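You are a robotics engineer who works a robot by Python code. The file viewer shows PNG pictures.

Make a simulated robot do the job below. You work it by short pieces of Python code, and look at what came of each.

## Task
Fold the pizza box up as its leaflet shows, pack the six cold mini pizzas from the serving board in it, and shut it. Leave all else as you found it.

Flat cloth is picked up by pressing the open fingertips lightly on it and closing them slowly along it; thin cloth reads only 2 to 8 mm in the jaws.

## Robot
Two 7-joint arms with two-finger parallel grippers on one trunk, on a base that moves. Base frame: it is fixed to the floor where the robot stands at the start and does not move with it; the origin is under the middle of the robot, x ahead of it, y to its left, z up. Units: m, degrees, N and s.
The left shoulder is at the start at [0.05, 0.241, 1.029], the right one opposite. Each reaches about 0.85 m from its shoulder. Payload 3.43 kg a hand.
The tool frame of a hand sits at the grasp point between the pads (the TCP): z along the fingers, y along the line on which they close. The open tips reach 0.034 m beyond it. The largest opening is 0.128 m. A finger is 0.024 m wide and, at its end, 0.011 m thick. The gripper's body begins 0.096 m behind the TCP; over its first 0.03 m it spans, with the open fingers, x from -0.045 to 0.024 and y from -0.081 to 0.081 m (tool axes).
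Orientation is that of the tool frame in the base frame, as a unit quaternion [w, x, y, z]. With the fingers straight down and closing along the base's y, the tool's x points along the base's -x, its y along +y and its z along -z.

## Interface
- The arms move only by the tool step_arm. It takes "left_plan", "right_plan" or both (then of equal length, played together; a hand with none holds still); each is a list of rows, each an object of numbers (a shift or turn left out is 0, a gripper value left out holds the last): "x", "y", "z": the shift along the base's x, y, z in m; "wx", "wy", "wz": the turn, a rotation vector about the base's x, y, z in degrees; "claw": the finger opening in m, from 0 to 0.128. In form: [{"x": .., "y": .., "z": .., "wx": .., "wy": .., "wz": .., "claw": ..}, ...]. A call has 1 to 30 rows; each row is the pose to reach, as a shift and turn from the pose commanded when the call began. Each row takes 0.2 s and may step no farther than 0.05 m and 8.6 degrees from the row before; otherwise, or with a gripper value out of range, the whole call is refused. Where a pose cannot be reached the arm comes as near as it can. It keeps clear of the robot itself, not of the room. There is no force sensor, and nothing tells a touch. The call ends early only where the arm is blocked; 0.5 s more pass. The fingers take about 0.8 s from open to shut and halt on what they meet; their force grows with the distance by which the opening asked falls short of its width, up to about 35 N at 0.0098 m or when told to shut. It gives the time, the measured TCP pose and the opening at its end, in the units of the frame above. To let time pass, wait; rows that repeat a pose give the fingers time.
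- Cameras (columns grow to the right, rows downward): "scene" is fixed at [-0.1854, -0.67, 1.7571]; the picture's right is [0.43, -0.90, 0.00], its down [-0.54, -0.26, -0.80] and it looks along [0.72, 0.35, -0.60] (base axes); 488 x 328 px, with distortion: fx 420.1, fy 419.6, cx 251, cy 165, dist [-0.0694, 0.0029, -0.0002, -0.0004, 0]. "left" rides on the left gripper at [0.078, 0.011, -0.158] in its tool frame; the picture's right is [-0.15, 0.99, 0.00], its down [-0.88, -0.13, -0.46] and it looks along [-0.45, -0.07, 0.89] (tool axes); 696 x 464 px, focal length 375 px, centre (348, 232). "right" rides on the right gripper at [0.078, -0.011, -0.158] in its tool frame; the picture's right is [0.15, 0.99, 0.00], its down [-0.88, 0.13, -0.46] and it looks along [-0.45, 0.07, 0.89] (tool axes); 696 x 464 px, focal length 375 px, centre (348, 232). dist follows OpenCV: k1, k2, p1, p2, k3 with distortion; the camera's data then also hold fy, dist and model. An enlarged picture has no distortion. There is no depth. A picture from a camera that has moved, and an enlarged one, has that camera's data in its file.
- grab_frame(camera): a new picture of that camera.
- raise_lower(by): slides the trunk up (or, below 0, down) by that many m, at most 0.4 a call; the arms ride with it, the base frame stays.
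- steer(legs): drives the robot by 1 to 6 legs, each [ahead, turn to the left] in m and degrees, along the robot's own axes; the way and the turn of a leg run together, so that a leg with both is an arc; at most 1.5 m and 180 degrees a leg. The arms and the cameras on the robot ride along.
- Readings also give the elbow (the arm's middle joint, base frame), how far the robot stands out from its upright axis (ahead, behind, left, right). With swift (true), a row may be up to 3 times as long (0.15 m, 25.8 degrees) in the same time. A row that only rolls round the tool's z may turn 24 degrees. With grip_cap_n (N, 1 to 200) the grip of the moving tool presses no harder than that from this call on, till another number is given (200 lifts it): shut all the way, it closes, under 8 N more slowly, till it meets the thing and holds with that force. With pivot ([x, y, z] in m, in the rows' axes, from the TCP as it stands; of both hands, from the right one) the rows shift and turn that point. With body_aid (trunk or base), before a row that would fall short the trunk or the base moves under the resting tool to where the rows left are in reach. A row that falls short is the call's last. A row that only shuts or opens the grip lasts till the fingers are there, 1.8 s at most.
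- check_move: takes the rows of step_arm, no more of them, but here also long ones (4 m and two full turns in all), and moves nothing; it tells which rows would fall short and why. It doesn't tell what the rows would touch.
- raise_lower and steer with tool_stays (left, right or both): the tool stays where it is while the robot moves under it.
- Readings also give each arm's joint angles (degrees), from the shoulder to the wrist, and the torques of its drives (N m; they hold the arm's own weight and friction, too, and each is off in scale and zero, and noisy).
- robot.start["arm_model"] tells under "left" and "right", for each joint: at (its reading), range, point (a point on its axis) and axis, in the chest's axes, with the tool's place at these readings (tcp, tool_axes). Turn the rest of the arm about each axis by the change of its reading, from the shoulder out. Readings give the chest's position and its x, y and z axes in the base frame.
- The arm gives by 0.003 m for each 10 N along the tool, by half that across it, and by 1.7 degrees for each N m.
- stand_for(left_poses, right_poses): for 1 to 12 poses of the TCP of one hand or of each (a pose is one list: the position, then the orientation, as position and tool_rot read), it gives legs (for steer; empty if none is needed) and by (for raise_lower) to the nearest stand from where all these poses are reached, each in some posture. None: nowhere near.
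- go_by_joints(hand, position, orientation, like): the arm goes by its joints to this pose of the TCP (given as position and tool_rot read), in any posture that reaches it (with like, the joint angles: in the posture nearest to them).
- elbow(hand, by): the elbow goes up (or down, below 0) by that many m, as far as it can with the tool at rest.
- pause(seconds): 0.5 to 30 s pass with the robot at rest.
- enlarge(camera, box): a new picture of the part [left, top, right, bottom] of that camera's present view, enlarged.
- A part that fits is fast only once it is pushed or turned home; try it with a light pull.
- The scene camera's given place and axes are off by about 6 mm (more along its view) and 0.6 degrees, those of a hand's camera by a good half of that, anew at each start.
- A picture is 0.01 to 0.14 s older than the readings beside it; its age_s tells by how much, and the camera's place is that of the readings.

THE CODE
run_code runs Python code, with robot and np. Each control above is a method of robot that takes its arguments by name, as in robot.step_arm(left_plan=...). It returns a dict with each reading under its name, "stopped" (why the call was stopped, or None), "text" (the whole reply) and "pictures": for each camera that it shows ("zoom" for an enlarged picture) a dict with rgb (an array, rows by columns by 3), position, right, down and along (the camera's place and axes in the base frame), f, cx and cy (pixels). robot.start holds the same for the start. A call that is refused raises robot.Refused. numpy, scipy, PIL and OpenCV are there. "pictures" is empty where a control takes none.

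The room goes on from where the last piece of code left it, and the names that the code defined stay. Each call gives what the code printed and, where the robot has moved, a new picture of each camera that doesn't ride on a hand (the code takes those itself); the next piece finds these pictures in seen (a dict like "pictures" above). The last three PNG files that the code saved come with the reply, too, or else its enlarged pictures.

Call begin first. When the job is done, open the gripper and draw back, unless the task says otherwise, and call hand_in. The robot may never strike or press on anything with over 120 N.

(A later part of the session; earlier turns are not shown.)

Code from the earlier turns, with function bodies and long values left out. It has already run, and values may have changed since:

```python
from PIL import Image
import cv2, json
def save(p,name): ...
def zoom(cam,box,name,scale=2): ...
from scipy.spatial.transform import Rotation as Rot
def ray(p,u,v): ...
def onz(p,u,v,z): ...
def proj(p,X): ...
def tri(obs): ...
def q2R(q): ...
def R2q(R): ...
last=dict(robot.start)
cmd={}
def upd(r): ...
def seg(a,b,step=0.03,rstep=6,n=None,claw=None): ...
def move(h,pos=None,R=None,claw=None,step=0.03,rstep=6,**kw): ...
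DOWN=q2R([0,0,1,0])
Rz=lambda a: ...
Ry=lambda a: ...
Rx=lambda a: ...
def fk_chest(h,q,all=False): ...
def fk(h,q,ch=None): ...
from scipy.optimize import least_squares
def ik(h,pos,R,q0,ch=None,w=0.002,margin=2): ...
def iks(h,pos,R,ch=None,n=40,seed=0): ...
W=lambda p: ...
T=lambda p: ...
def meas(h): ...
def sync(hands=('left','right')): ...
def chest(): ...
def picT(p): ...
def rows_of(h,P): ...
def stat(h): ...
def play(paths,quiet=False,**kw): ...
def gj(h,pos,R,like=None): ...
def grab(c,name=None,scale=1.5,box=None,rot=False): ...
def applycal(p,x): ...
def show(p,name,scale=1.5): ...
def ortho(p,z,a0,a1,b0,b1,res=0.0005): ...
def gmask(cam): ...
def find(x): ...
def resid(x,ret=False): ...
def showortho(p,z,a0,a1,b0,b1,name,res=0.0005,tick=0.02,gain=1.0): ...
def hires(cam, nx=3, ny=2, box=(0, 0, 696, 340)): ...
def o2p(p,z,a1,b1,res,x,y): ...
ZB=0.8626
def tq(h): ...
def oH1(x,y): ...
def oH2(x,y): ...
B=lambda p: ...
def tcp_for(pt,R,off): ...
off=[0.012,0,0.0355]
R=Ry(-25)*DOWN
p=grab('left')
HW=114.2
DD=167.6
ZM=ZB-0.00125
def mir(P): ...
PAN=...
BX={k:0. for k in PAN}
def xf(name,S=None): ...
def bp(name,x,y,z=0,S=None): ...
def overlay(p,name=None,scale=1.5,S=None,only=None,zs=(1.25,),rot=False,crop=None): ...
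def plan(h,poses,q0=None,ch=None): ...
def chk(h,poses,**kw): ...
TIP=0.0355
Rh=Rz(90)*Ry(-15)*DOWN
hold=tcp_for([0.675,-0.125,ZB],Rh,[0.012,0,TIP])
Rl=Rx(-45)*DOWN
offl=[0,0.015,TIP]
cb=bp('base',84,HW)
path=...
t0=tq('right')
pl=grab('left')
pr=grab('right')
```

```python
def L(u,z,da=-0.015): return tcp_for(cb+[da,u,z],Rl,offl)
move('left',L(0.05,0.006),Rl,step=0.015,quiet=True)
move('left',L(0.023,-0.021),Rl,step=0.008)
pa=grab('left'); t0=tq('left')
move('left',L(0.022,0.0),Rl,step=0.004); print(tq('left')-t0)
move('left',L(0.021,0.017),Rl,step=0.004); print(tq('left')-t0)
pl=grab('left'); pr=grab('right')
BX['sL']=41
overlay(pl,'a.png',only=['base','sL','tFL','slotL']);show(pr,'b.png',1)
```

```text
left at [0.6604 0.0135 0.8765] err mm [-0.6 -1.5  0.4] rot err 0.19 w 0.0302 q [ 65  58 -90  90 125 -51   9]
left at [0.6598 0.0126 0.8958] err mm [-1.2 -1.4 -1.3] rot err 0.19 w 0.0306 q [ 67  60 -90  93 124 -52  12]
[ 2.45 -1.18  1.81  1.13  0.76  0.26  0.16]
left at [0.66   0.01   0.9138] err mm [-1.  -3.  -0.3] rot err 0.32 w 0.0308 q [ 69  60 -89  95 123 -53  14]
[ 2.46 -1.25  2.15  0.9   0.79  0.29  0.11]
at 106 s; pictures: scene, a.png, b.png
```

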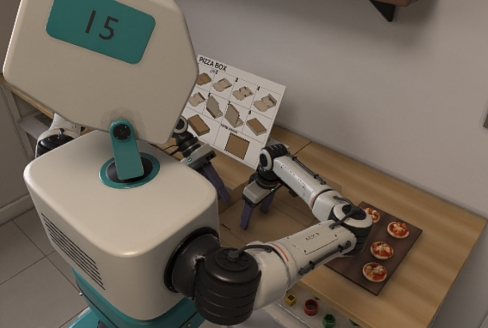

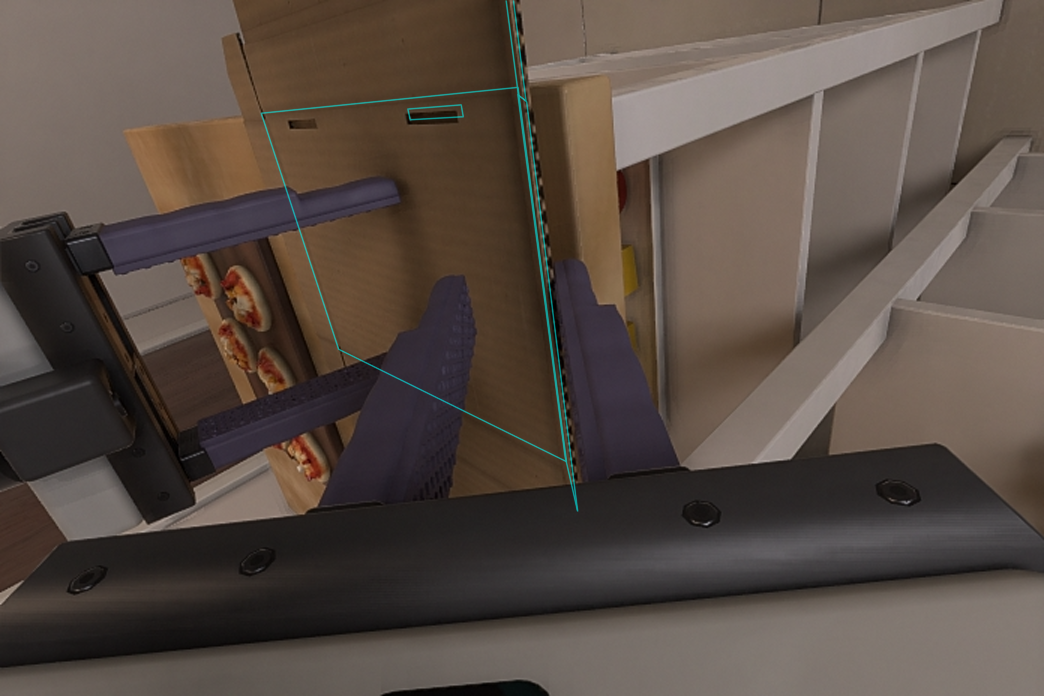

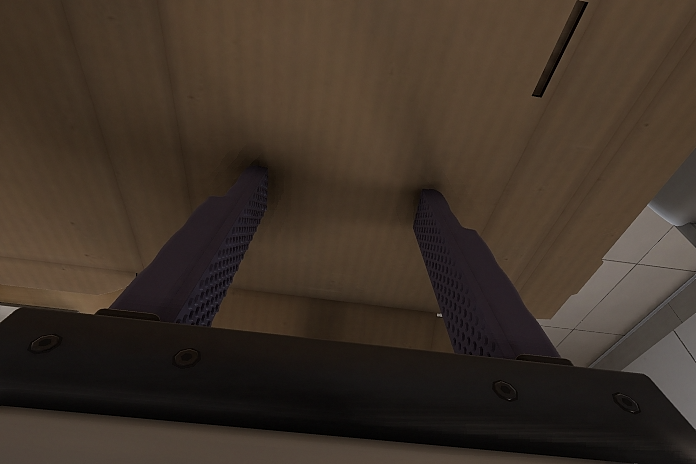

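```python
def arc(th,r=0.027): 
    t=np.radians(th); return r*np.cos(t)+0.00125*np.sin(t), r*np.sin(t)-0.00125*np.cos(t)
play({'left':[(L(*arc(t)),Rl) for t in np.arange(45,91,7.5)]}); print(tq('left')-t0)
pa=grab('left')
move('left',L(0.035,0.027),Rl,step=0.005)
pb=grab('left'); robot.pause(seconds=3); pc=grab('left')
BX['sL']=90; i1=overlay(pa,only=['base','sL','tFL','slotL'],crop=(200,0,500,340),scale=2)
BX['sL']=60; i2=overlay(pb,only=['base','sL','tFL','slotL'],crop=(200,0,500,340),scale=2); i3=overlay(pc,only=[],crop=(200,0,500,340),scale=2)
Image.fromarray(np.hstack([i1,i2,i3])).save('a.png')
```

```text
left at [ 0.6619 -0.0053  0.9245] err mm [0.9 1.5 0.4] rot err 0.74 w 0.0312 q [ 70  59 -89  97 121 -53  19]
[ 3.05 -4.4   2.59  2.17  1.39  1.08  0.06]
left at [0.6602 0.0255 0.9252] err mm [-0.8 -1.4  1.1] rot err 0.13 w 0.0299 q [ 70  62 -89  94 125 -56  13]
at 112 s; pictures: scene, a.png
```

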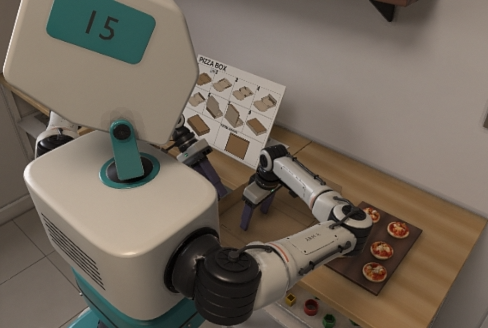

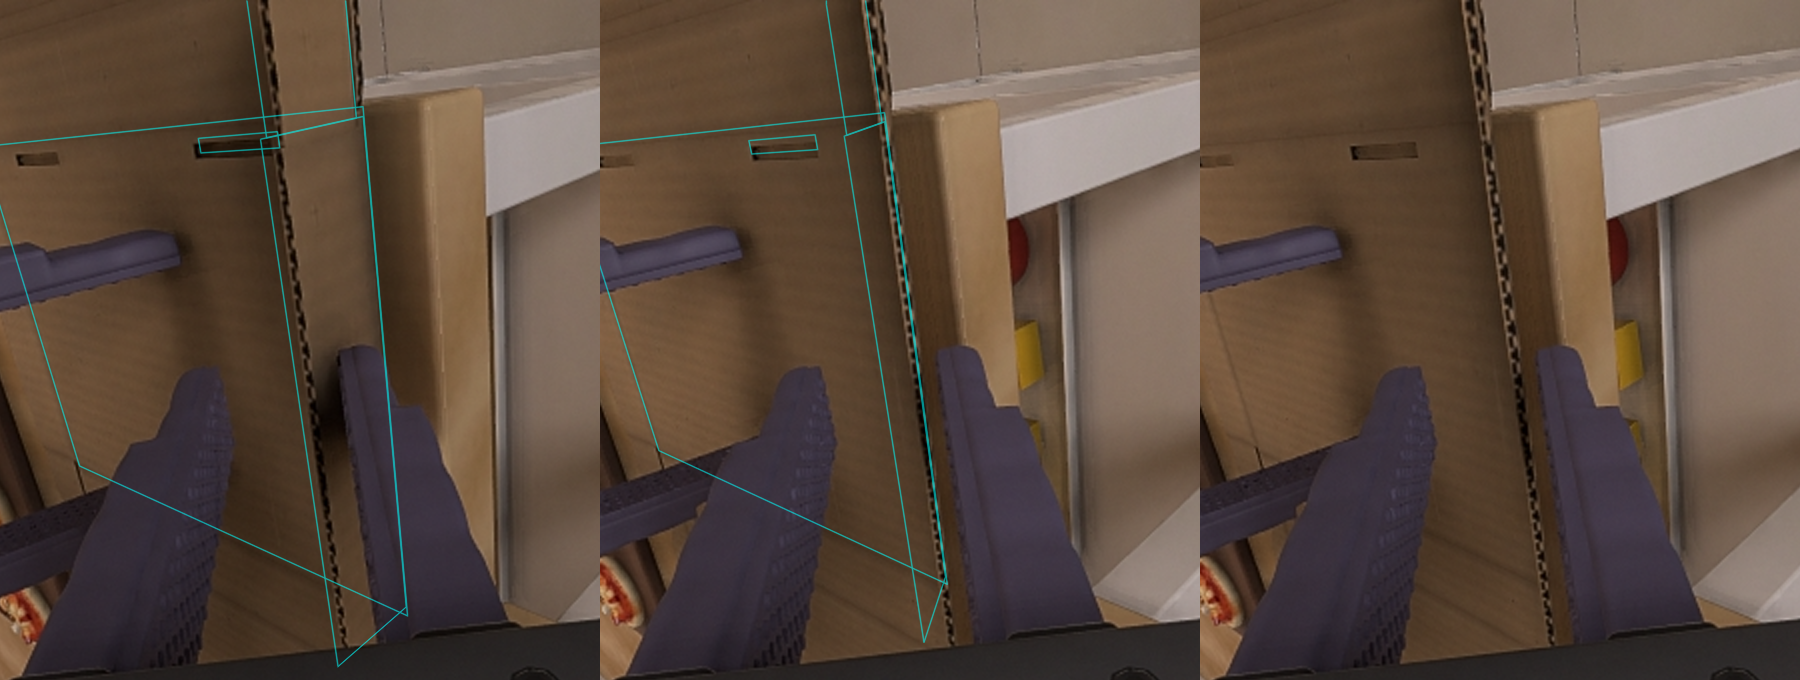

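```python
def angle_of(p,name,u,v,line,S=None,rng=(-30,200)):
    # line: two flat-layout points (x,y,z mm) of panel 'name'; finds the fold angle at which it passes through pixel (u,v)
    S=dict(S or BX); o,d=ray(p,u,v); out=[]; prev=None
    for t in np.arange(*rng,0.5):
        S[name]=t; A=bp(name,*line[0],S=S); Bq=bp(name,*line[1],S=S); n=np.cross(Bq-A,d); n/=np.linalg.norm(n); e=(A-o)@n
        if prev is not None and e*prev<0: out.append(float(t))
        prev=e
    return out
BX['a']+=0.0015; BX['b']-=0.0005
eL=[(3,151.7,0),(160,151.7,0)]
print(angle_of(pa,'sL',200+300/2,300/2,eL),angle_of(pc,'sL',200+(1503-1200)/2,300/2,eL))
move('right',hold+[0,0,-0.009],Rh,step=0.003)
move('left',L(*arc(45)),Rl,step=0.005,quiet=True)
play({'left':[(L(*arc(t)),Rl) for t in np.arange(52.5,136,7.5)]}); print(tq('left')-t0)
pa=grab('left')
play({'left':[(L(*arc(t)),Rl) for t in np.arange(127.5,59,-7.5)]})
pb=grab('left')
BX['sL']=130; i1=overlay(pa,only=['base','sL','tFL','slotL'],crop=(150,0,500,340),scale=2)
BX['sL']=90; i2=overlay(pb,only=['base','sL','tFL','slotL'],crop=(150,0,500,340),scale=2)
Image.fromarray(np.hstack([i1,i2])).save('a.png')
```

```text
[83.0, 185.5] [48.0]
right at [ 0.6755 -0.1235  0.8988] err mm [ 0.5 -0.9  7.8] rot err 0.19 w 0.0802 q [ 74  12 -87  82  80 -73 -20]
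left at [ 0.661 -0.025  0.922] err mm [-0.   1.3  5. ] rot err 0.2 w 0.0299 q [ 70  57 -90  97 120 -51  21]
[-0.8  -3.8  -0.13 -0.49 -0.26  1.11  0.07]
left at [0.6603 0.0064 0.919 ] err mm [-0.7 -0.1 -0.8] rot err 0.24 w 0.0299 q [ 71  60 -91  96 124 -53  15]
at 120 s; pictures: scene, a.png
```

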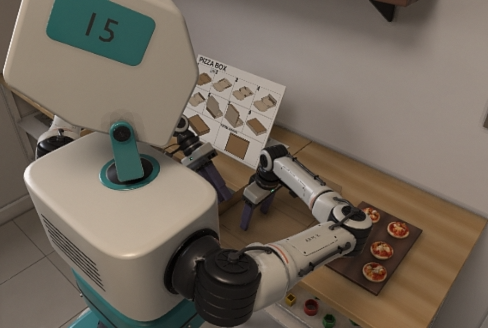

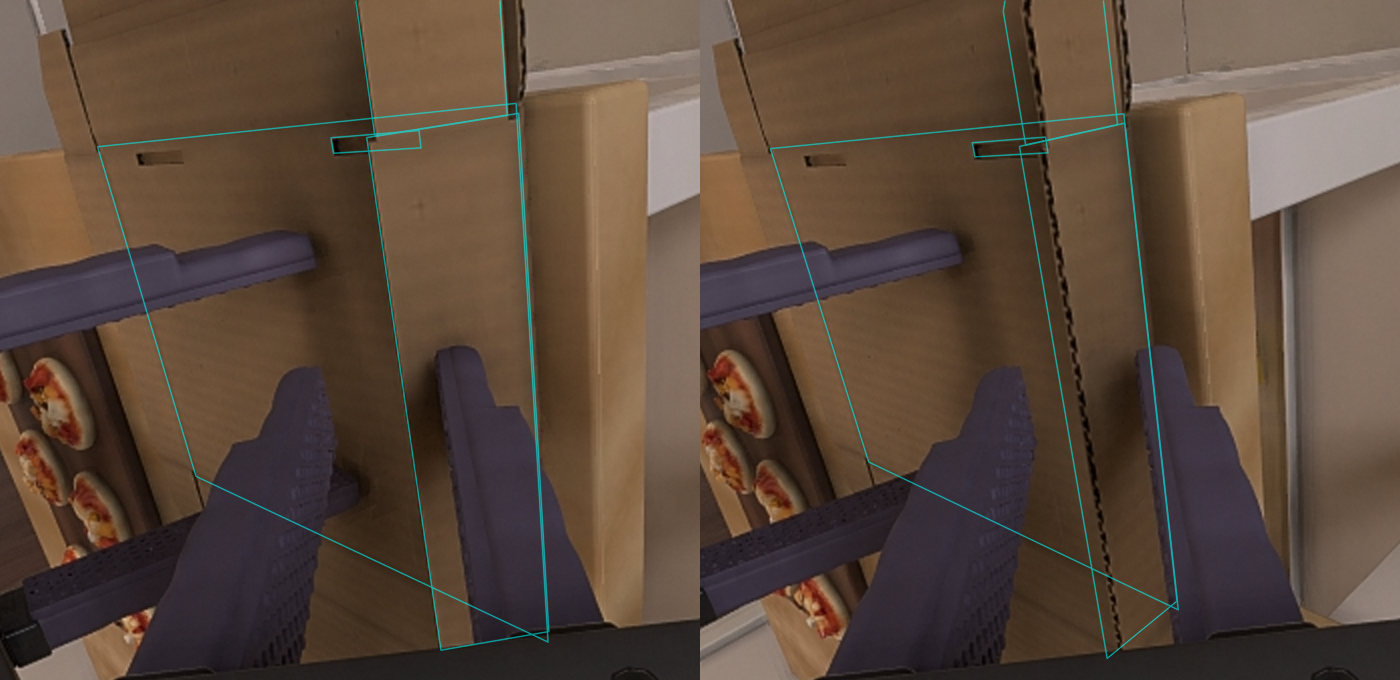

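```python
print(angle_of(pb,'sL',150+(1072-700)/2,300/2,eL))
play({'left':[(L(*arc(t)),Rl) for t in list(np.arange(67.5,143,7.5))+[146]]}); print(tq('left')-t0)
pa=grab('left')
play({'left':[(L(*arc(t)),Rl) for t in np.arange(135,59,-7.5)]})
pb=grab('left')
BX['sL']=138; i1=overlay(pa,only=['base','sL','tFL','slotL'],crop=(150,0,500,340),scale=2,zs=(-1.25,))
BX['sL']=90; i2=overlay(pb,only=['base','sL','tFL','slotL'],crop=(150,0,500,340),scale=2,zs=(1.25,-1.25))
Image.fromarray(np.hstack([i1,i2])).save('a.png')
```

```text
[77.5, 185.0]
left at [ 0.661  -0.0278  0.9179] err mm [0.  2.  4.7] rot err 0.13 w 0.0296 q [ 71  56 -91  97 121 -50  20]
[-1.6  -2.97 -1.42 -0.81 -0.54  0.75 -0.07]
left at [0.6605 0.0069 0.9187] err mm [-0.5  0.3 -1.1] rot err 0.24 w 0.0301 q [ 70  60 -89  96 123 -54  16]
at 125 s; pictures: scene, a.png
```

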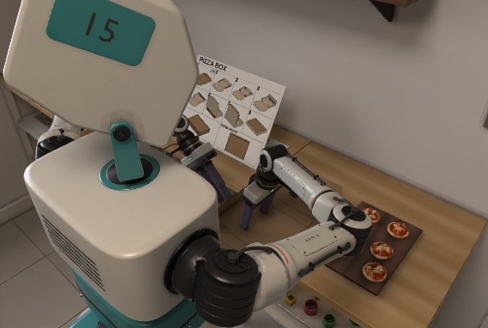

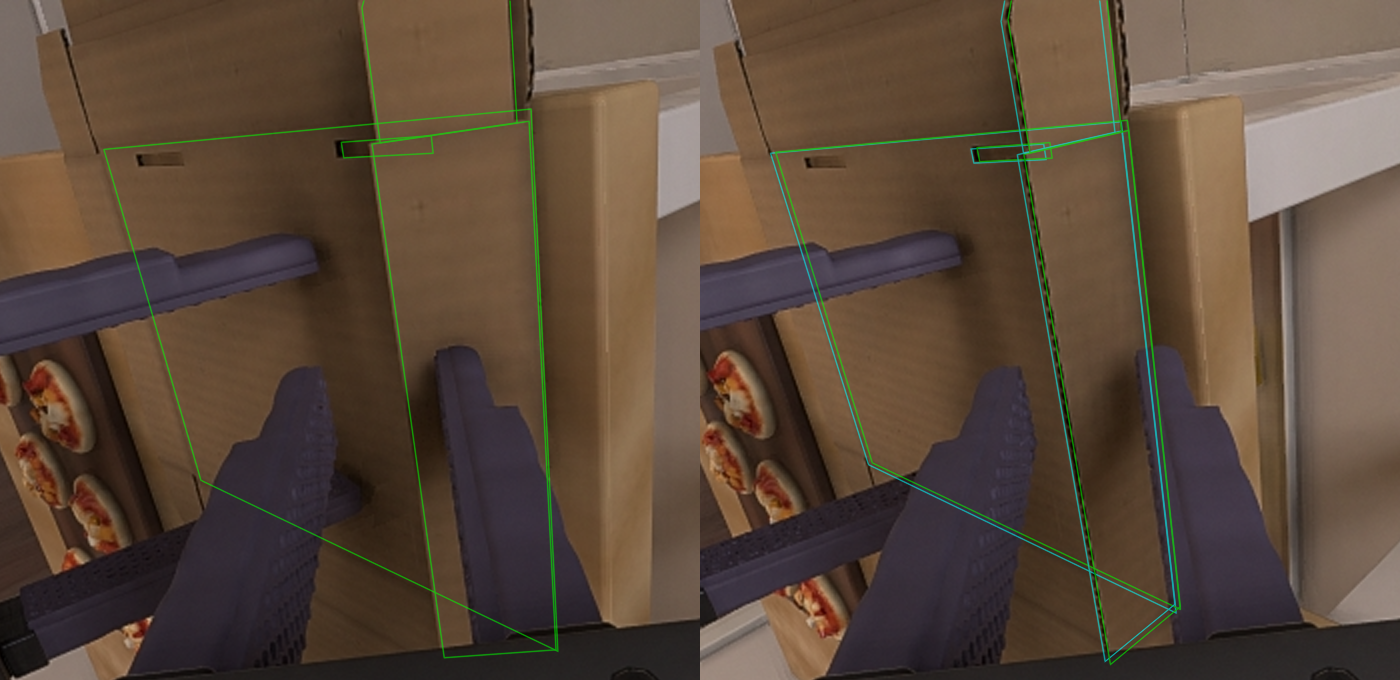

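```python
BX['sL']=88
move('right',hold+[0,0,0.02],Rh,step=0.006,quiet=True)
move('right',hold+[-0.02,-0.15,0.12],Rh,quiet=True)
move('left',L(0.03,0.06),Rl,quiet=True)
w=bp('sL',90,HW+20); print(w)
move('left',[w[0],w[1],ZB+0.06+TIP],DOWN,claw=0.025)
move('left',[w[0],w[1],ZB+0.014+TIP],DOWN,step=0.01)
pa=grab('left')
move('left',claw=0.0,grip_cap_n=15)
move('left',[w[0]-0.044,w[1]+0.004,ZB+0.0145+TIP],DOWN,step=0.006)
move('left',claw=0.025)
move('left',[w[0]-0.044,w[1]+0.004,ZB+0.06+TIP],DOWN,step=0.015,quiet=True)
move('left',[0.58,-0.13,1.03],Ry(-3)*DOWN,claw=0.128)
BX['a']-=0.044;BX['b']+=0.004;BX['yaw']=0
p=grab('left'); overlay(p,'a.png'); show(pa,'b.png',1)
```

```text
[ 0.6835 -0.0224  0.8813]
left at [ 0.6835 -0.0237  0.9594] err mm [ 0.  -1.3  1.3] rot err 0.29 w 0.0249 q [  95   34 -103   96   93  -80   62]
left at [ 0.6837 -0.0219  0.9118] err mm [ 0.2  0.5 -0.3] rot err 0.21 w 0.0249 q [  90   33 -105   95   89  -76   62]
left at [ 0.6836 -0.022   0.9117] err mm [ 0.1  0.4 -0.4] rot err 0.13 w 0.0018 q [  90   33 -105   95   89  -76   61]
left at [ 0.6408 -0.0188  0.9136] err mm [ 1.3 -0.4  1. ] rot err 0.13 w 0.0024 q [  90   38 -106  106   86  -75   68]
left at [ 0.6408 -0.0188  0.9135] err mm [ 1.3 -0.4  0.9] rot err 0.13 w 0.0252 q [  90   38 -106  106   86  -75   68]
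left at [ 0.5806 -0.1312  1.0313] err mm [ 0.6 -1.2  1.3] rot err 0.22 w 0.1281 q [103  22 -96 113  98 -84  90]
at 140 s; pictures: scene, a.png, b.png
```

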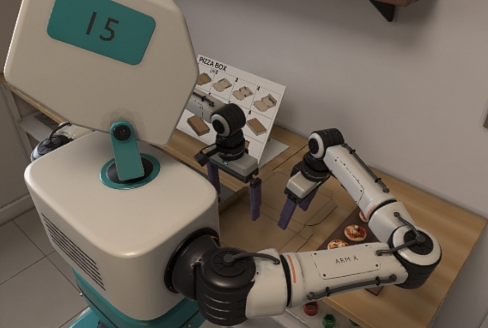

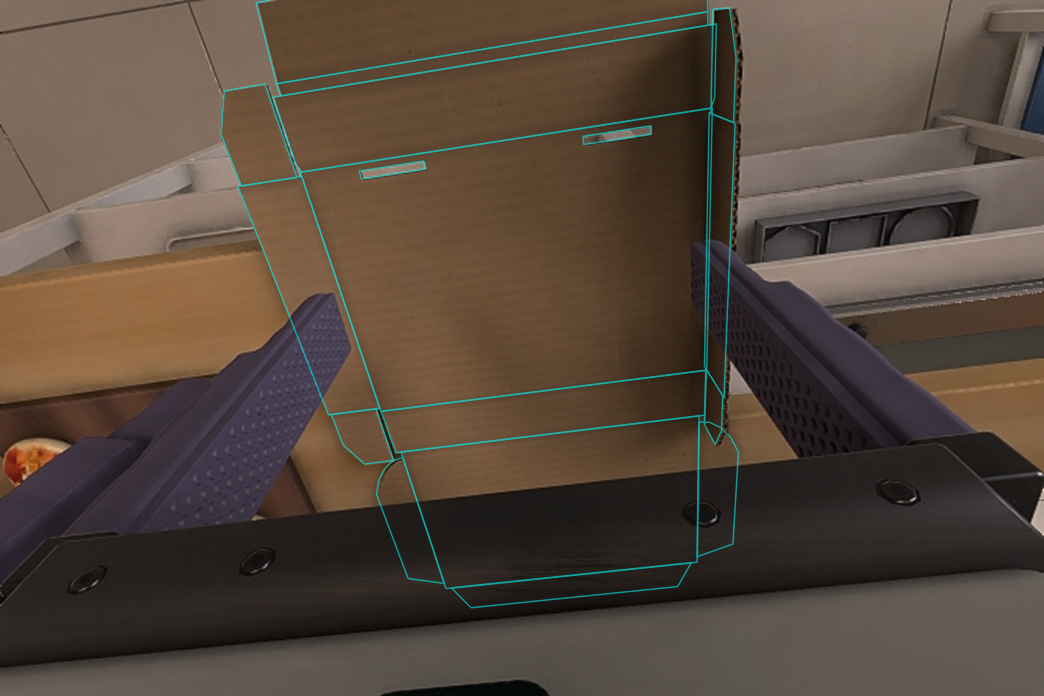

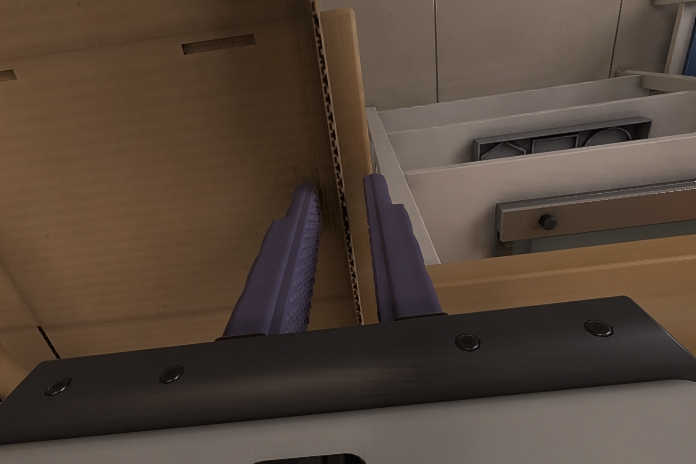

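```python
BX['sL']=85
Rr=Rx(45)*DOWN; offr=[0,-0.015,TIP]
def Rg(u,z,x=21): return tcp_for(bp('base',x,-HW)+[0,-u,z],Rr,offr)
RhL=Rz(-90)*Ry(-15)*DOWN
holdL=tcp_for([0.657,-0.145,ZB],RhL,[0.012,0,TIP])
chk('right',[(np.array([0.57,-0.38,1.02]),Rr),(Rg(0.05,0.01),Rr),(Rg(0.02,-0.023),Rr),(Rg(-0.02,0.015,84),Rr)])
move('right',[0.60,-0.36,1.03],Rh,claw=0.03,quiet=True)
move('right',[0.57,-0.38,1.02],Rr)
move('left',holdL+[0,0,0.08],RhL,claw=0.08)
move('left',holdL+[0,0,0.008],RhL,step=0.02,quiet=True)
move('left',holdL+[0,0,-0.008],RhL,step=0.003)
move('right',Rg(0.052,0.008),Rr)
pr=grab('right'); overlay(pr,'a.png')
```

```text
every row is in reach
right at [ 0.5698 -0.381   1.0208] err mm [-0.2 -1.   0.8] rot err 0.24 w 0.0303 q [ 68  82 -74 120 124 -61  26]
left at [ 0.6581 -0.1493  0.9804] err mm [ 1.1 -1.9  0.4] rot err 0.47 w 0.0798 q [ 90  26 -94  98  94 -72 -20]
left at [ 0.6571 -0.1495  0.8986] err mm [ 0.1 -2.1  6.6] rot err 0.44 w 0.0799 q [ 82  25 -99  95  87 -64 -21]
right at [ 0.5707 -0.3145  0.9073] err mm [ 1.2 -1.3  2.2] rot err 0.36 w 0.0303 q [ 61  68 -88 117 109 -42  29]
at 154 s; pictures: scene, a.png
```

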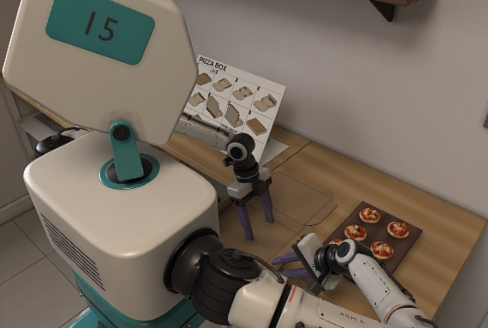

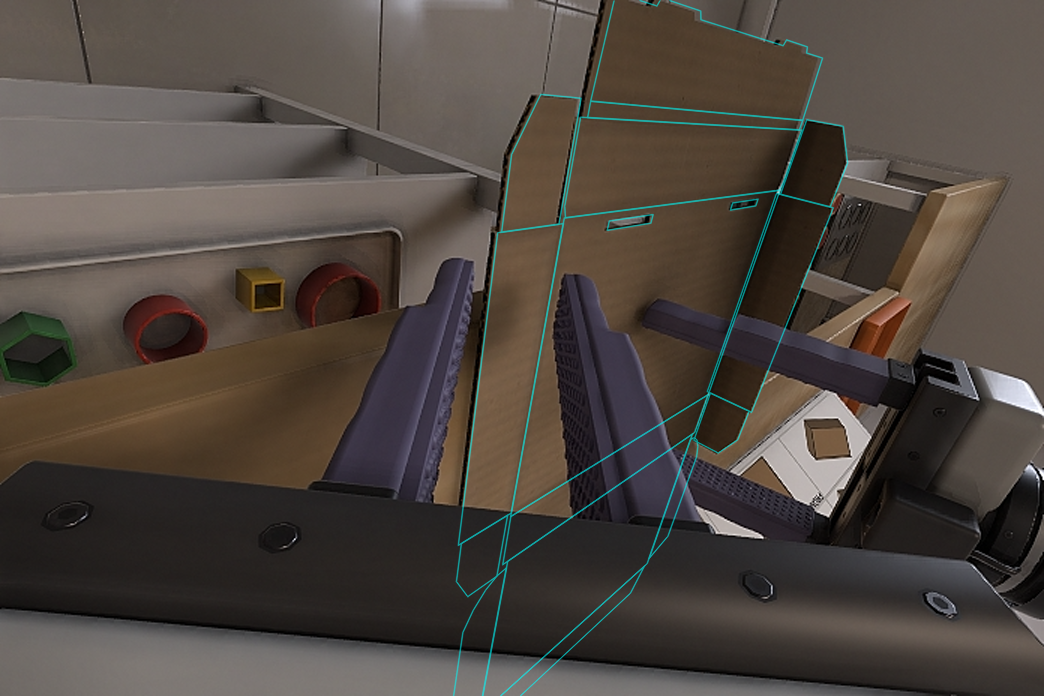

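```python
offr=[0,-0.02,TIP]
move('right',Rg(0.052,0.008),Rr,claw=0.04,quiet=True)
move('right',Rg(0.023,-0.021),Rr,step=0.008)
move('right',Rg(0.021,0.017),Rr,step=0.004)
play({'right':[(Rg(*arc(t)),Rr) for t in np.arange(45,76,7.5)]})
pa=grab('right')
play({'right':[(Rg(*arc(t)),Rr) for t in np.arange(67.5,29,-7.5)]},quiet=True)
move('right',Rg(0.028,0.012),Rr,quiet=True)
pb=grab('right')
BX['sR']=70; i1=overlay(pa,only=['base','sR','tFR','slotR'],crop=(200,0,560,360),scale=2,zs=(-1.25,))
BX['sR']=35; i2=overlay(pb,only=['base','sR','tFR','slotR'],crop=(200,0,560,360),scale=2,zs=(1.25,-1.25))
Image.fromarray(np.hstack([i1,i2])).save('a.png')
```

```text
right at [ 0.5682 -0.2813  0.88  ] err mm [-1.3 -0.7  0.4] rot err 0.25 w 0.0403 q [ 59  62 -90 116 102 -38  35]
right at [ 0.5703 -0.2795  0.9171] err mm [ 0.8 -0.9 -0.5] rot err 0.26 w 0.0406 q [ 62  64 -87 120 102 -42  40]
right at [ 0.5693 -0.2677  0.9258] err mm [-0.2 -1.8 -0.6] rot err 0.43 w 0.0411 q [ 64  62 -87 121 100 -42  44]
at 162 s; pictures: scene, a.png
```

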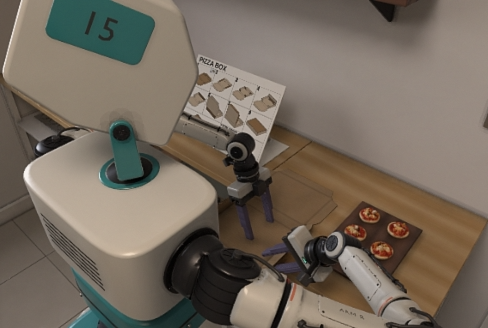

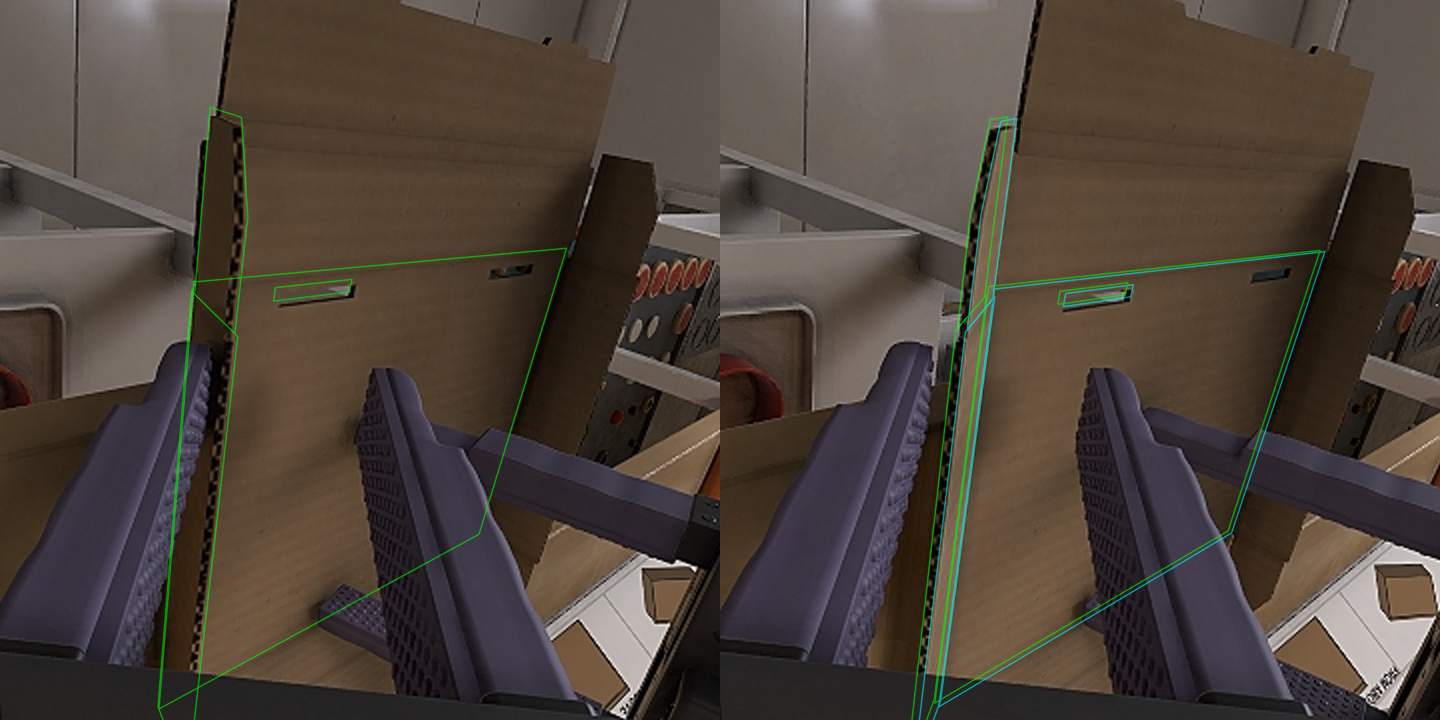

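```python
BX['a']+=0.001; BX['b']+=0.0005
move('right',Rg(0.031,0.012,21),Rr,quiet=True)
move('right',Rg(0.031,0.012,84),Rr,step=0.015)
play({'right':[(Rg(*arc(t),84),Rr) for t in list(np.arange(37.5,143,7.5))+[146]]})
pa=grab('right')
play({'right':[(Rg(*arc(t),84),Rr) for t in np.arange(135,59,-7.5)]})
pb=grab('right')
BX['sR']=138; i1=overlay(pa,only=['base','sR','tFR','slotR'],crop=(200,0,560,360),scale=2,zs=(-1.25,))
BX['sR']=90; i2=overlay(pb,only=['base','sR','tFR','slotR','sL','tFL','slotL'],crop=(200,0,560,360),scale=2,zs=(1.25,))
Image.fromarray(np.hstack([i1,i2])).save('a.png')
```

```text
right at [ 0.6346 -0.2886  0.9141] err mm [ 1.1 -0.4  1.5] rot err 0.3 w 0.0402 q [ 65  58 -85 105 111 -47  30]
right at [ 0.6341 -0.2375  0.9213] err mm [ 0.6 -2.   4.6] rot err 0.08 w 0.0397 q [ 67  51 -86 106 104 -45  41]
right at [ 0.6339 -0.2718  0.9235] err mm [ 0.4 -0.   0.1] rot err 0.2 w 0.0401 q [ 66  56 -86 106 109 -47  34]
at 170 s; pictures: scene, a.png
```

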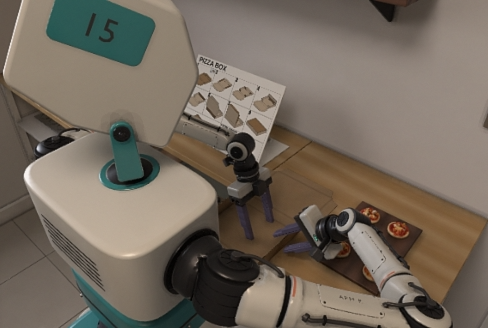

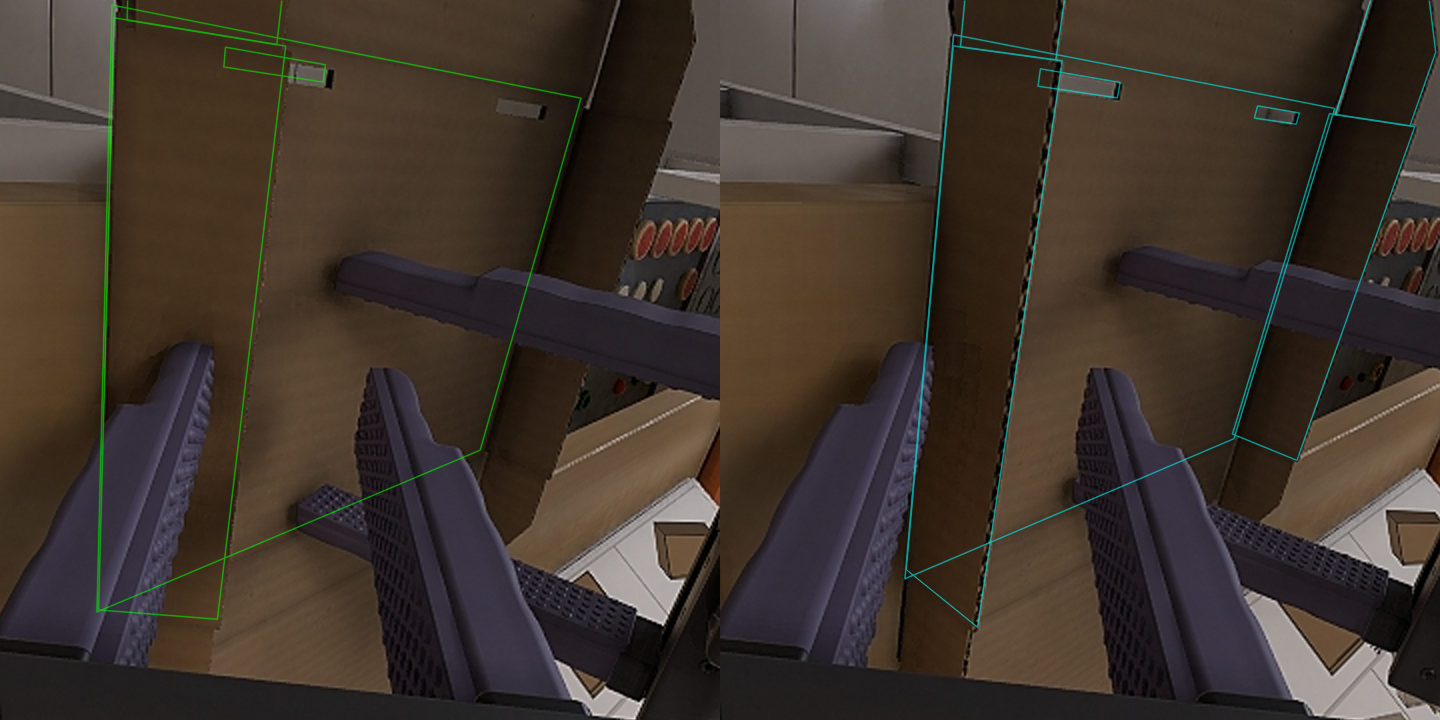

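```python
move('right',Rg(0.04,0.07,60),Rr,quiet=True)
move('left',holdL+[0,0,0.02],RhL,step=0.006,quiet=True)
move('left',holdL+[-0.02,0.2,0.14],RhL,quiet=True)
move('right',[0.58,-0.145,1.0],Ry(-20)*DOWN,claw=0.128)
pr=grab('right'); overlay(pr,'a.png')
def zoomat(cam,X,half=45,base=None):
    base=base or grab(cam); u,v=proj(base,X)[0]; H,Wd=base['rgb'].shape[:2]
    hx=half*1.5; u=np.clip(u,hx,Wd-hx); v=np.clip(v,half,H-half)
    return grab(cam,box=[u-hx,v-half,u+hx,v+half])
z1=zoomat('right',bp('sL',-15,130),60,pr); z2=zoomat('right',bp('sR',-15,-130),60,pr)
Image.fromarray(np.hstack([overlay(z1,scale=1,zs=(1.25,-1.25),only=['sL','tFL','base','f1']),overlay(z2,scale=1,zs=(1.25,-1.25),only=['sR','tFR','base','f1'])])).save('b.png')
```

```text
right at [ 0.5808 -0.1464  0.9996] err mm [ 0.8 -1.4 -0.4] rot err 0.36 w 0.1277 q [ 94   8 -95 116  72 -91 109]
at 177 s; pictures: scene, a.png, b.png
```

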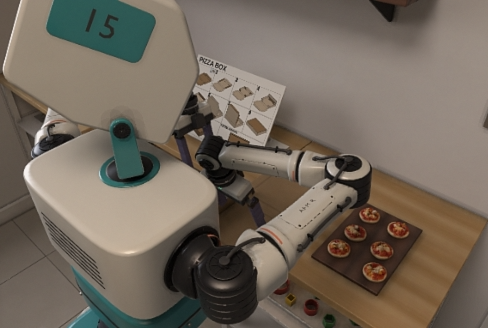

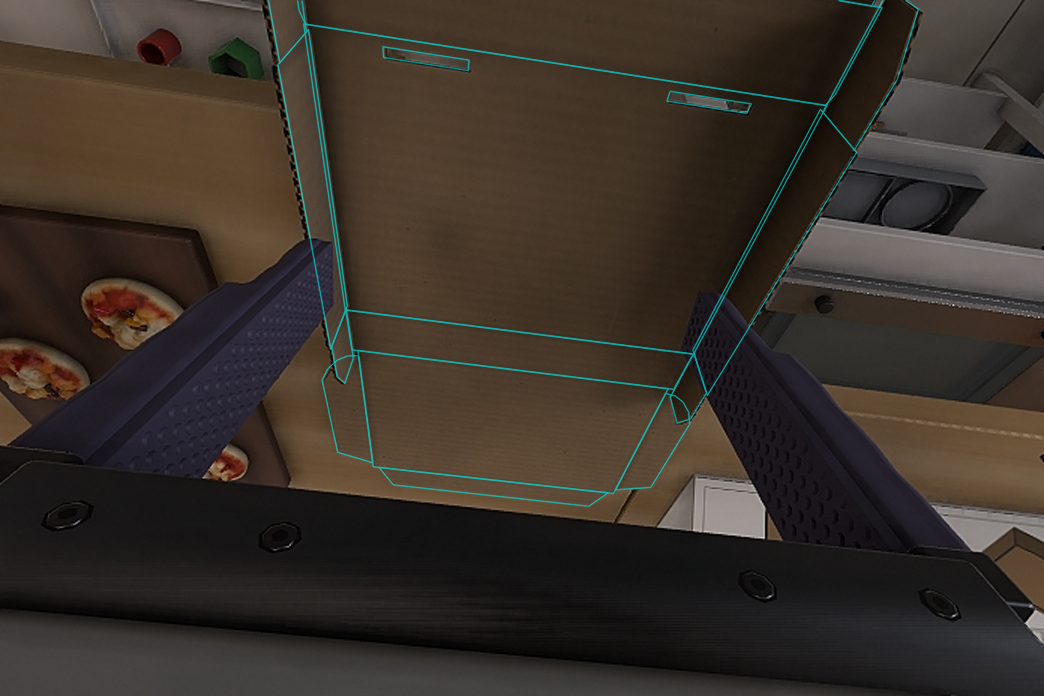

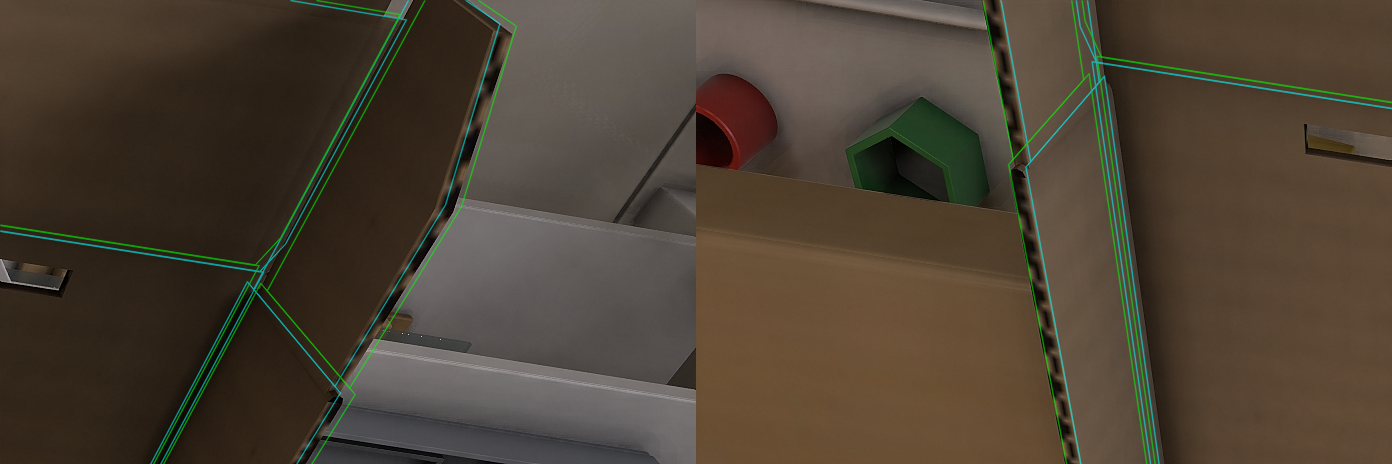

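```python
BX['sL']=87; BX['sR']=88.7
def tabc(tab,th,r=0.028,z=0.011,gap=0.0):
    sx=-1 if tab[1]=='F' else 1; sy=1 if tab[2]=='L' else -1; t=np.radians(th)
    d=np.array([sx*np.cos(t),-sy*np.sin(t)]); n=np.array([sx*np.sin(t),sy*np.cos(t)])
    c=np.array([2.4 if sx<0 else 164.9,sy*(HW+1)])/1000+r*d+n*(0.012*abs(n[0])+0.0115*abs(n[1])+0.00125+gap)
    P=bp('base',c[0]*1000,c[1]*1000); P[2]=ZB+z+TIP; return P
def DN(): return Rz(BX['yaw'])*DOWN
move('right',tabc('tFR',0,z=0.07,gap=0.008),DN(),claw=0)
holdL=tcp_for([0.657,-0.078,ZB],RhL,[0.012,0,TIP])
move('left',holdL+[0,0,0.07],RhL,claw=0.08,quiet=True)
move('left',holdL+[0,0,0.008],RhL,step=0.02,quiet=True)
move('left',holdL+[0,0,-0.007],RhL,step=0.003)
move('right',tabc('tFR',0,gap=0.008),DN(),step=0.015)
pa=grab('right')
play({'right':[(tabc('tFR',t),DN()) for t in np.arange(0,131,10)]})
pb=grab('right')
play({'right':[(tabc('tFR',t),DN()) for t in np.arange(120,49,-10)]})
pc=grab('right')
o=['base','sR','tFR','slotR']; cr=(200,20,500,340)
BX['tFR']=0; i1=overlay(pa,only=o,crop=cr,scale=1.7);BX['tFR']=130; i2=overlay(pb,only=o,crop=cr,scale=1.7);BX['tFR']=90; i3=overlay(pc,only=o,crop=cr,scale=1.7)
Image.fromarray(np.hstack([i1,i2,i3])).save('a.png')
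```

```text
right at [ 0.5241 -0.2692  0.969 ] err mm [ 0.2 -1.3  0.9] rot err 0.06 w 0.0 q [ 88  34 -94 128  86 -87  95]
left at [ 0.658  -0.0817  0.8977] err mm [ 1.  -1.3  4.7] rot err 0.25 w 0.0796 q [ 82  36 -99 100  88 -64 -28]
right at [ 0.523  -0.2686  0.9091] err mm [-0.9 -0.6  0. ] rot err 0.06 w 0.0 q [  82   33 -100  126   76  -82   95]
right at [ 0.5573 -0.2148  0.9117] err mm [ 1.  -0.5  2.6] rot err 0.17 w 0.0 q [ 81  22 -98 113  78 -83  93]
right at [ 0.5204 -0.2373  0.9082] err mm [ 0.1 -0.1 -0.9] rot err 0.06 w 0.0 q [  82   27 -100  123   76  -83   98]
at 191 s; pictures: scene, a.png
```

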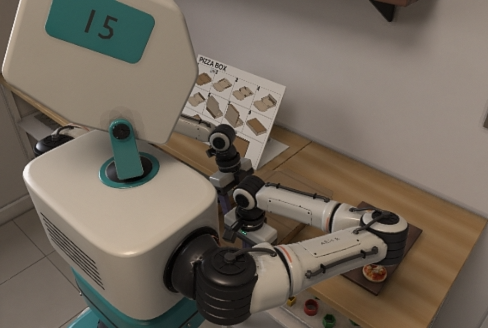

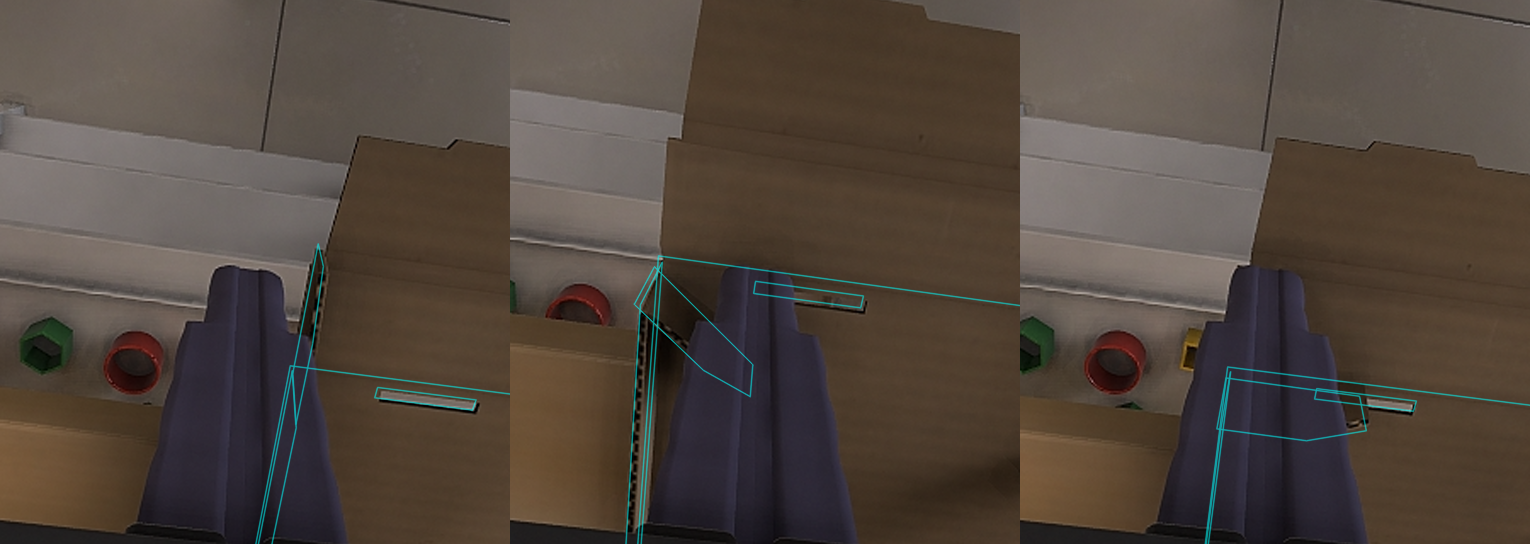

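```python
move('right',tabc('tFR',50,z=0.06),DN(),quiet=True)
move('right',[0.61,-0.25,0.97],DN())
pr=grab('right'); z1=zoomat('right',bp('tFR',-20,-135),60,pr)
overlay(z1,'a.png',scale=1.3,zs=(1.25,-1.25),only=['sR','tFR','base','slotR'])
```

```text
right at [ 0.6099 -0.2498  0.9721] err mm [-0.1  0.2  2.1] rot err 0.24 w 0.0 q [ 88  28 -92 109  88 -88  81]
at 193 s; pictures: scene, a.png
```

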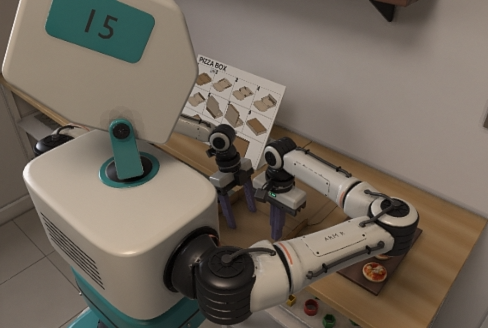

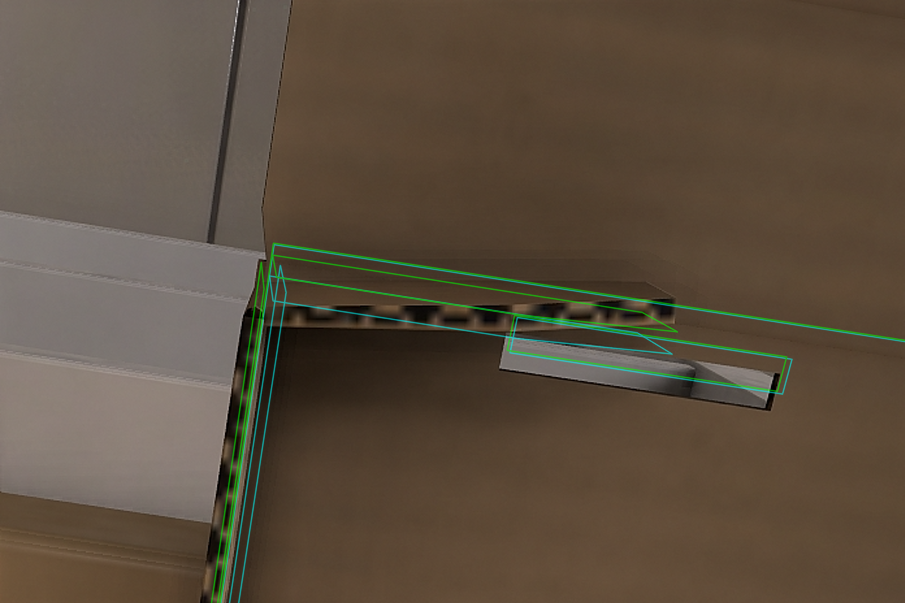

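```python
def fit(obs,params,S=None,apply=True):
    S0=dict(S or BX); sc=np.array([0.001 if k in('a','b','dz') else 1. for k in params])
    def f(x):
        S=dict(S0)
        for k,v in zip(params,x*sc): S[k]=S0[k]+v
        return np.r_[np.concatenate([(proj(p,bp(n,*X,S=S))[0]-np.array(uv))*375/p['f'] for p,n,X,uv in obs]),0.01*x]
    s=least_squares(f,np.zeros(len(params)),diff_step=None,jac='3-point')
    out={k:S0[k]+v for k,v in zip(params,s.x*sc)}
    print({k:round(float(v),4) for k,v in out.items()},'res',np.round(s.fun[:2*len(obs)],1))
    if apply: BX.update(out)
    return out
k=1/1.3
fit([(z1,'base',(8.6,-81.4,1.25),(499*k,368*k)),(z1,'base',(8.6,-44.5,1.25),(771*k,410*k)),(z1,'tFR',(-45.8,-139.3,1.25),(674*k,322*k)),(z1,'tFR',(-25.7,-149.7,1.25),(505*k,331*k))],['a','b','tFR','sR'])
move('right',tabc('tFR',60,z=0.06),DN(),quiet=True)
move('right',tabc('tFR',60),DN(),step=0.015,quiet=True)
play({'right':[(tabc('tFR',t),DN()) for t in list(np.arange(70,131,10))+[137]]})
play({'right':[(tabc('tFR',t),DN()) for t in np.arange(125,59,-10)]},quiet=True)
move('right',tabc('tFR',60,z=0.06),DN(),quiet=True)
move('right',[0.61,-0.25,0.97],DN())
pr=grab('right'); z1=zoomat('right',bp('tFR',-20,-135),60,pr); BX['tFR']=88
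overlay(z1,'a.png',scale=1,zs=(1.25,-1.25),only=['sR','tFR','base','slotR'])
move('right',tabc('tBR',0,z=0.06,gap=0.008),DN())
move('right',tabc('tBR',0,gap=0.008),DN(),step=0.015)
play({'right':[(tabc('tBR',t),DN()) for t in list(np.arange(0,131,10))+[137]]})
play({'right':[(tabc('tBR',t),DN()) for t in np.arange(125,59,-10)]},quiet=True)
move('right',tabc('tBR',60,z=0.06),DN(),quiet=True)
move('right',[0.775,-0.25,0.97],DN())
pr=grab('right'); z2=zoomat('right',bp('base',165,-95,20),60,pr); BX['tBR']=88
overlay(z2,'b.png',scale=1,zs=(1.25,-1.25),only=['sR','tBR','base','rw'])
```

```text
{'a': 0.5517, 'b': -0.1328, 'tFR': 83.4074, 'sR': 87.8126} res [ 0.3  0.3  0.2  0.1 -1.   0.3  0.5 -0.7]
right at [ 0.5622 -0.216   0.9089] err mm [-0.3 -0.1 -0.2] rot err 0.13 w 0.0 q [ 82  23 -98 113  80 -83  92]
right at [ 0.6083 -0.2508  0.9693] err mm [-1.7 -0.8 -0.7] rot err 0.07 w 0.0 q [ 89  29 -94 110  88 -87  81]
right at [ 0.7435 -0.2691  0.958 ] err mm [-1.1 -0.4 -0.1] rot err 0.13 w 0.0 q [ 88  21 -93  76  90 -86  55]
right at [ 0.7452 -0.2701  0.9091] err mm [ 0.6 -1.4  0. ] rot err 0.13 w 0.0 q [ 83  20 -95  74  86 -82  55]
right at [ 0.7077 -0.2169  0.9104] err mm [-0.7 -1.1  1.3] rot err 0.13 w 0.0 q [ 83  16 -95  79  84 -82  65]
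right at [ 0.7763 -0.2493  0.9714] err mm [1.3 0.7 1.4] rot err 0.05 w 0.0 q [ 89  14 -92  63  90 -88  50]
at 210 s; pictures: scene, a.png, b.png
```

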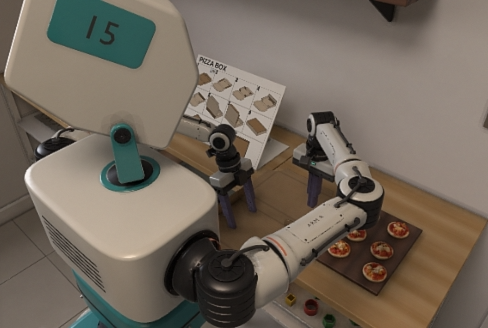

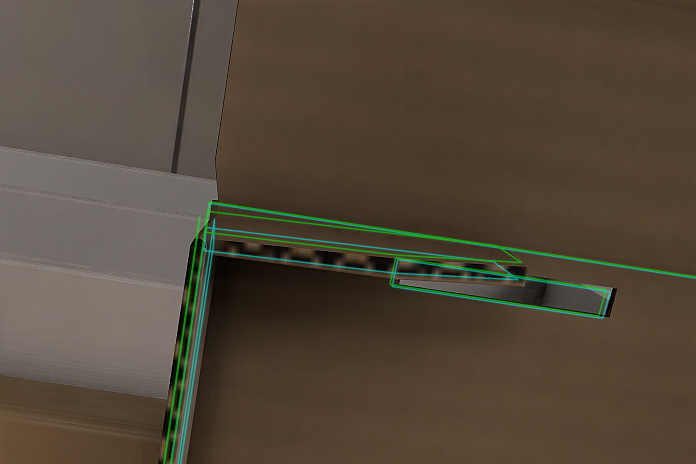

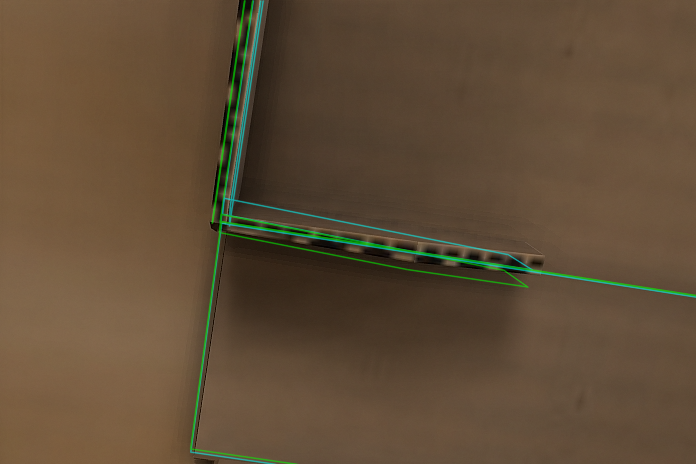

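```python
BX['tFR']=88.5; BX['tBR']=90
move('right',[0.68,-0.33,1.02],Rz(45)*DOWN,claw=0.08,quiet=True)
move('left',holdL+[0,0,0.02],RhL,step=0.006,quiet=True)
move('left',holdL+[0,0.02,0.09],RhL,quiet=True)
move('left',[0.61,-0.01,0.98],DN(),claw=0)
hold=tcp_for([0.655,-0.187,ZB],Rh,[0.012,0,TIP])
move('right',hold+[0,0,0.08],Rh,quiet=True)
move('right',hold+[0,0,0.008],Rh,step=0.02,quiet=True)
move('right',hold+[0,0,-0.007],Rh,step=0.003)
pl=grab('left'); z1=zoomat('left',bp('base',0,80,10),75,pl)
overlay(z1,'a.png',scale=1,zs=(1.25,),only=['sL','tFL','base','slotL'])
```

```text
left at [ 0.6101 -0.0093  0.9792] err mm [ 0.1  0.7 -0.8] rot err 0.26 w 0.0079 q [  98   43 -101  116   93  -83   72]
right at [ 0.655  -0.1851  0.8989] err mm [ 0.  -0.5  5.9] rot err 0.2 w 0.0803 q [ 78  25 -91  96  83 -70 -19]
at 224 s; pictures: scene, a.png
```

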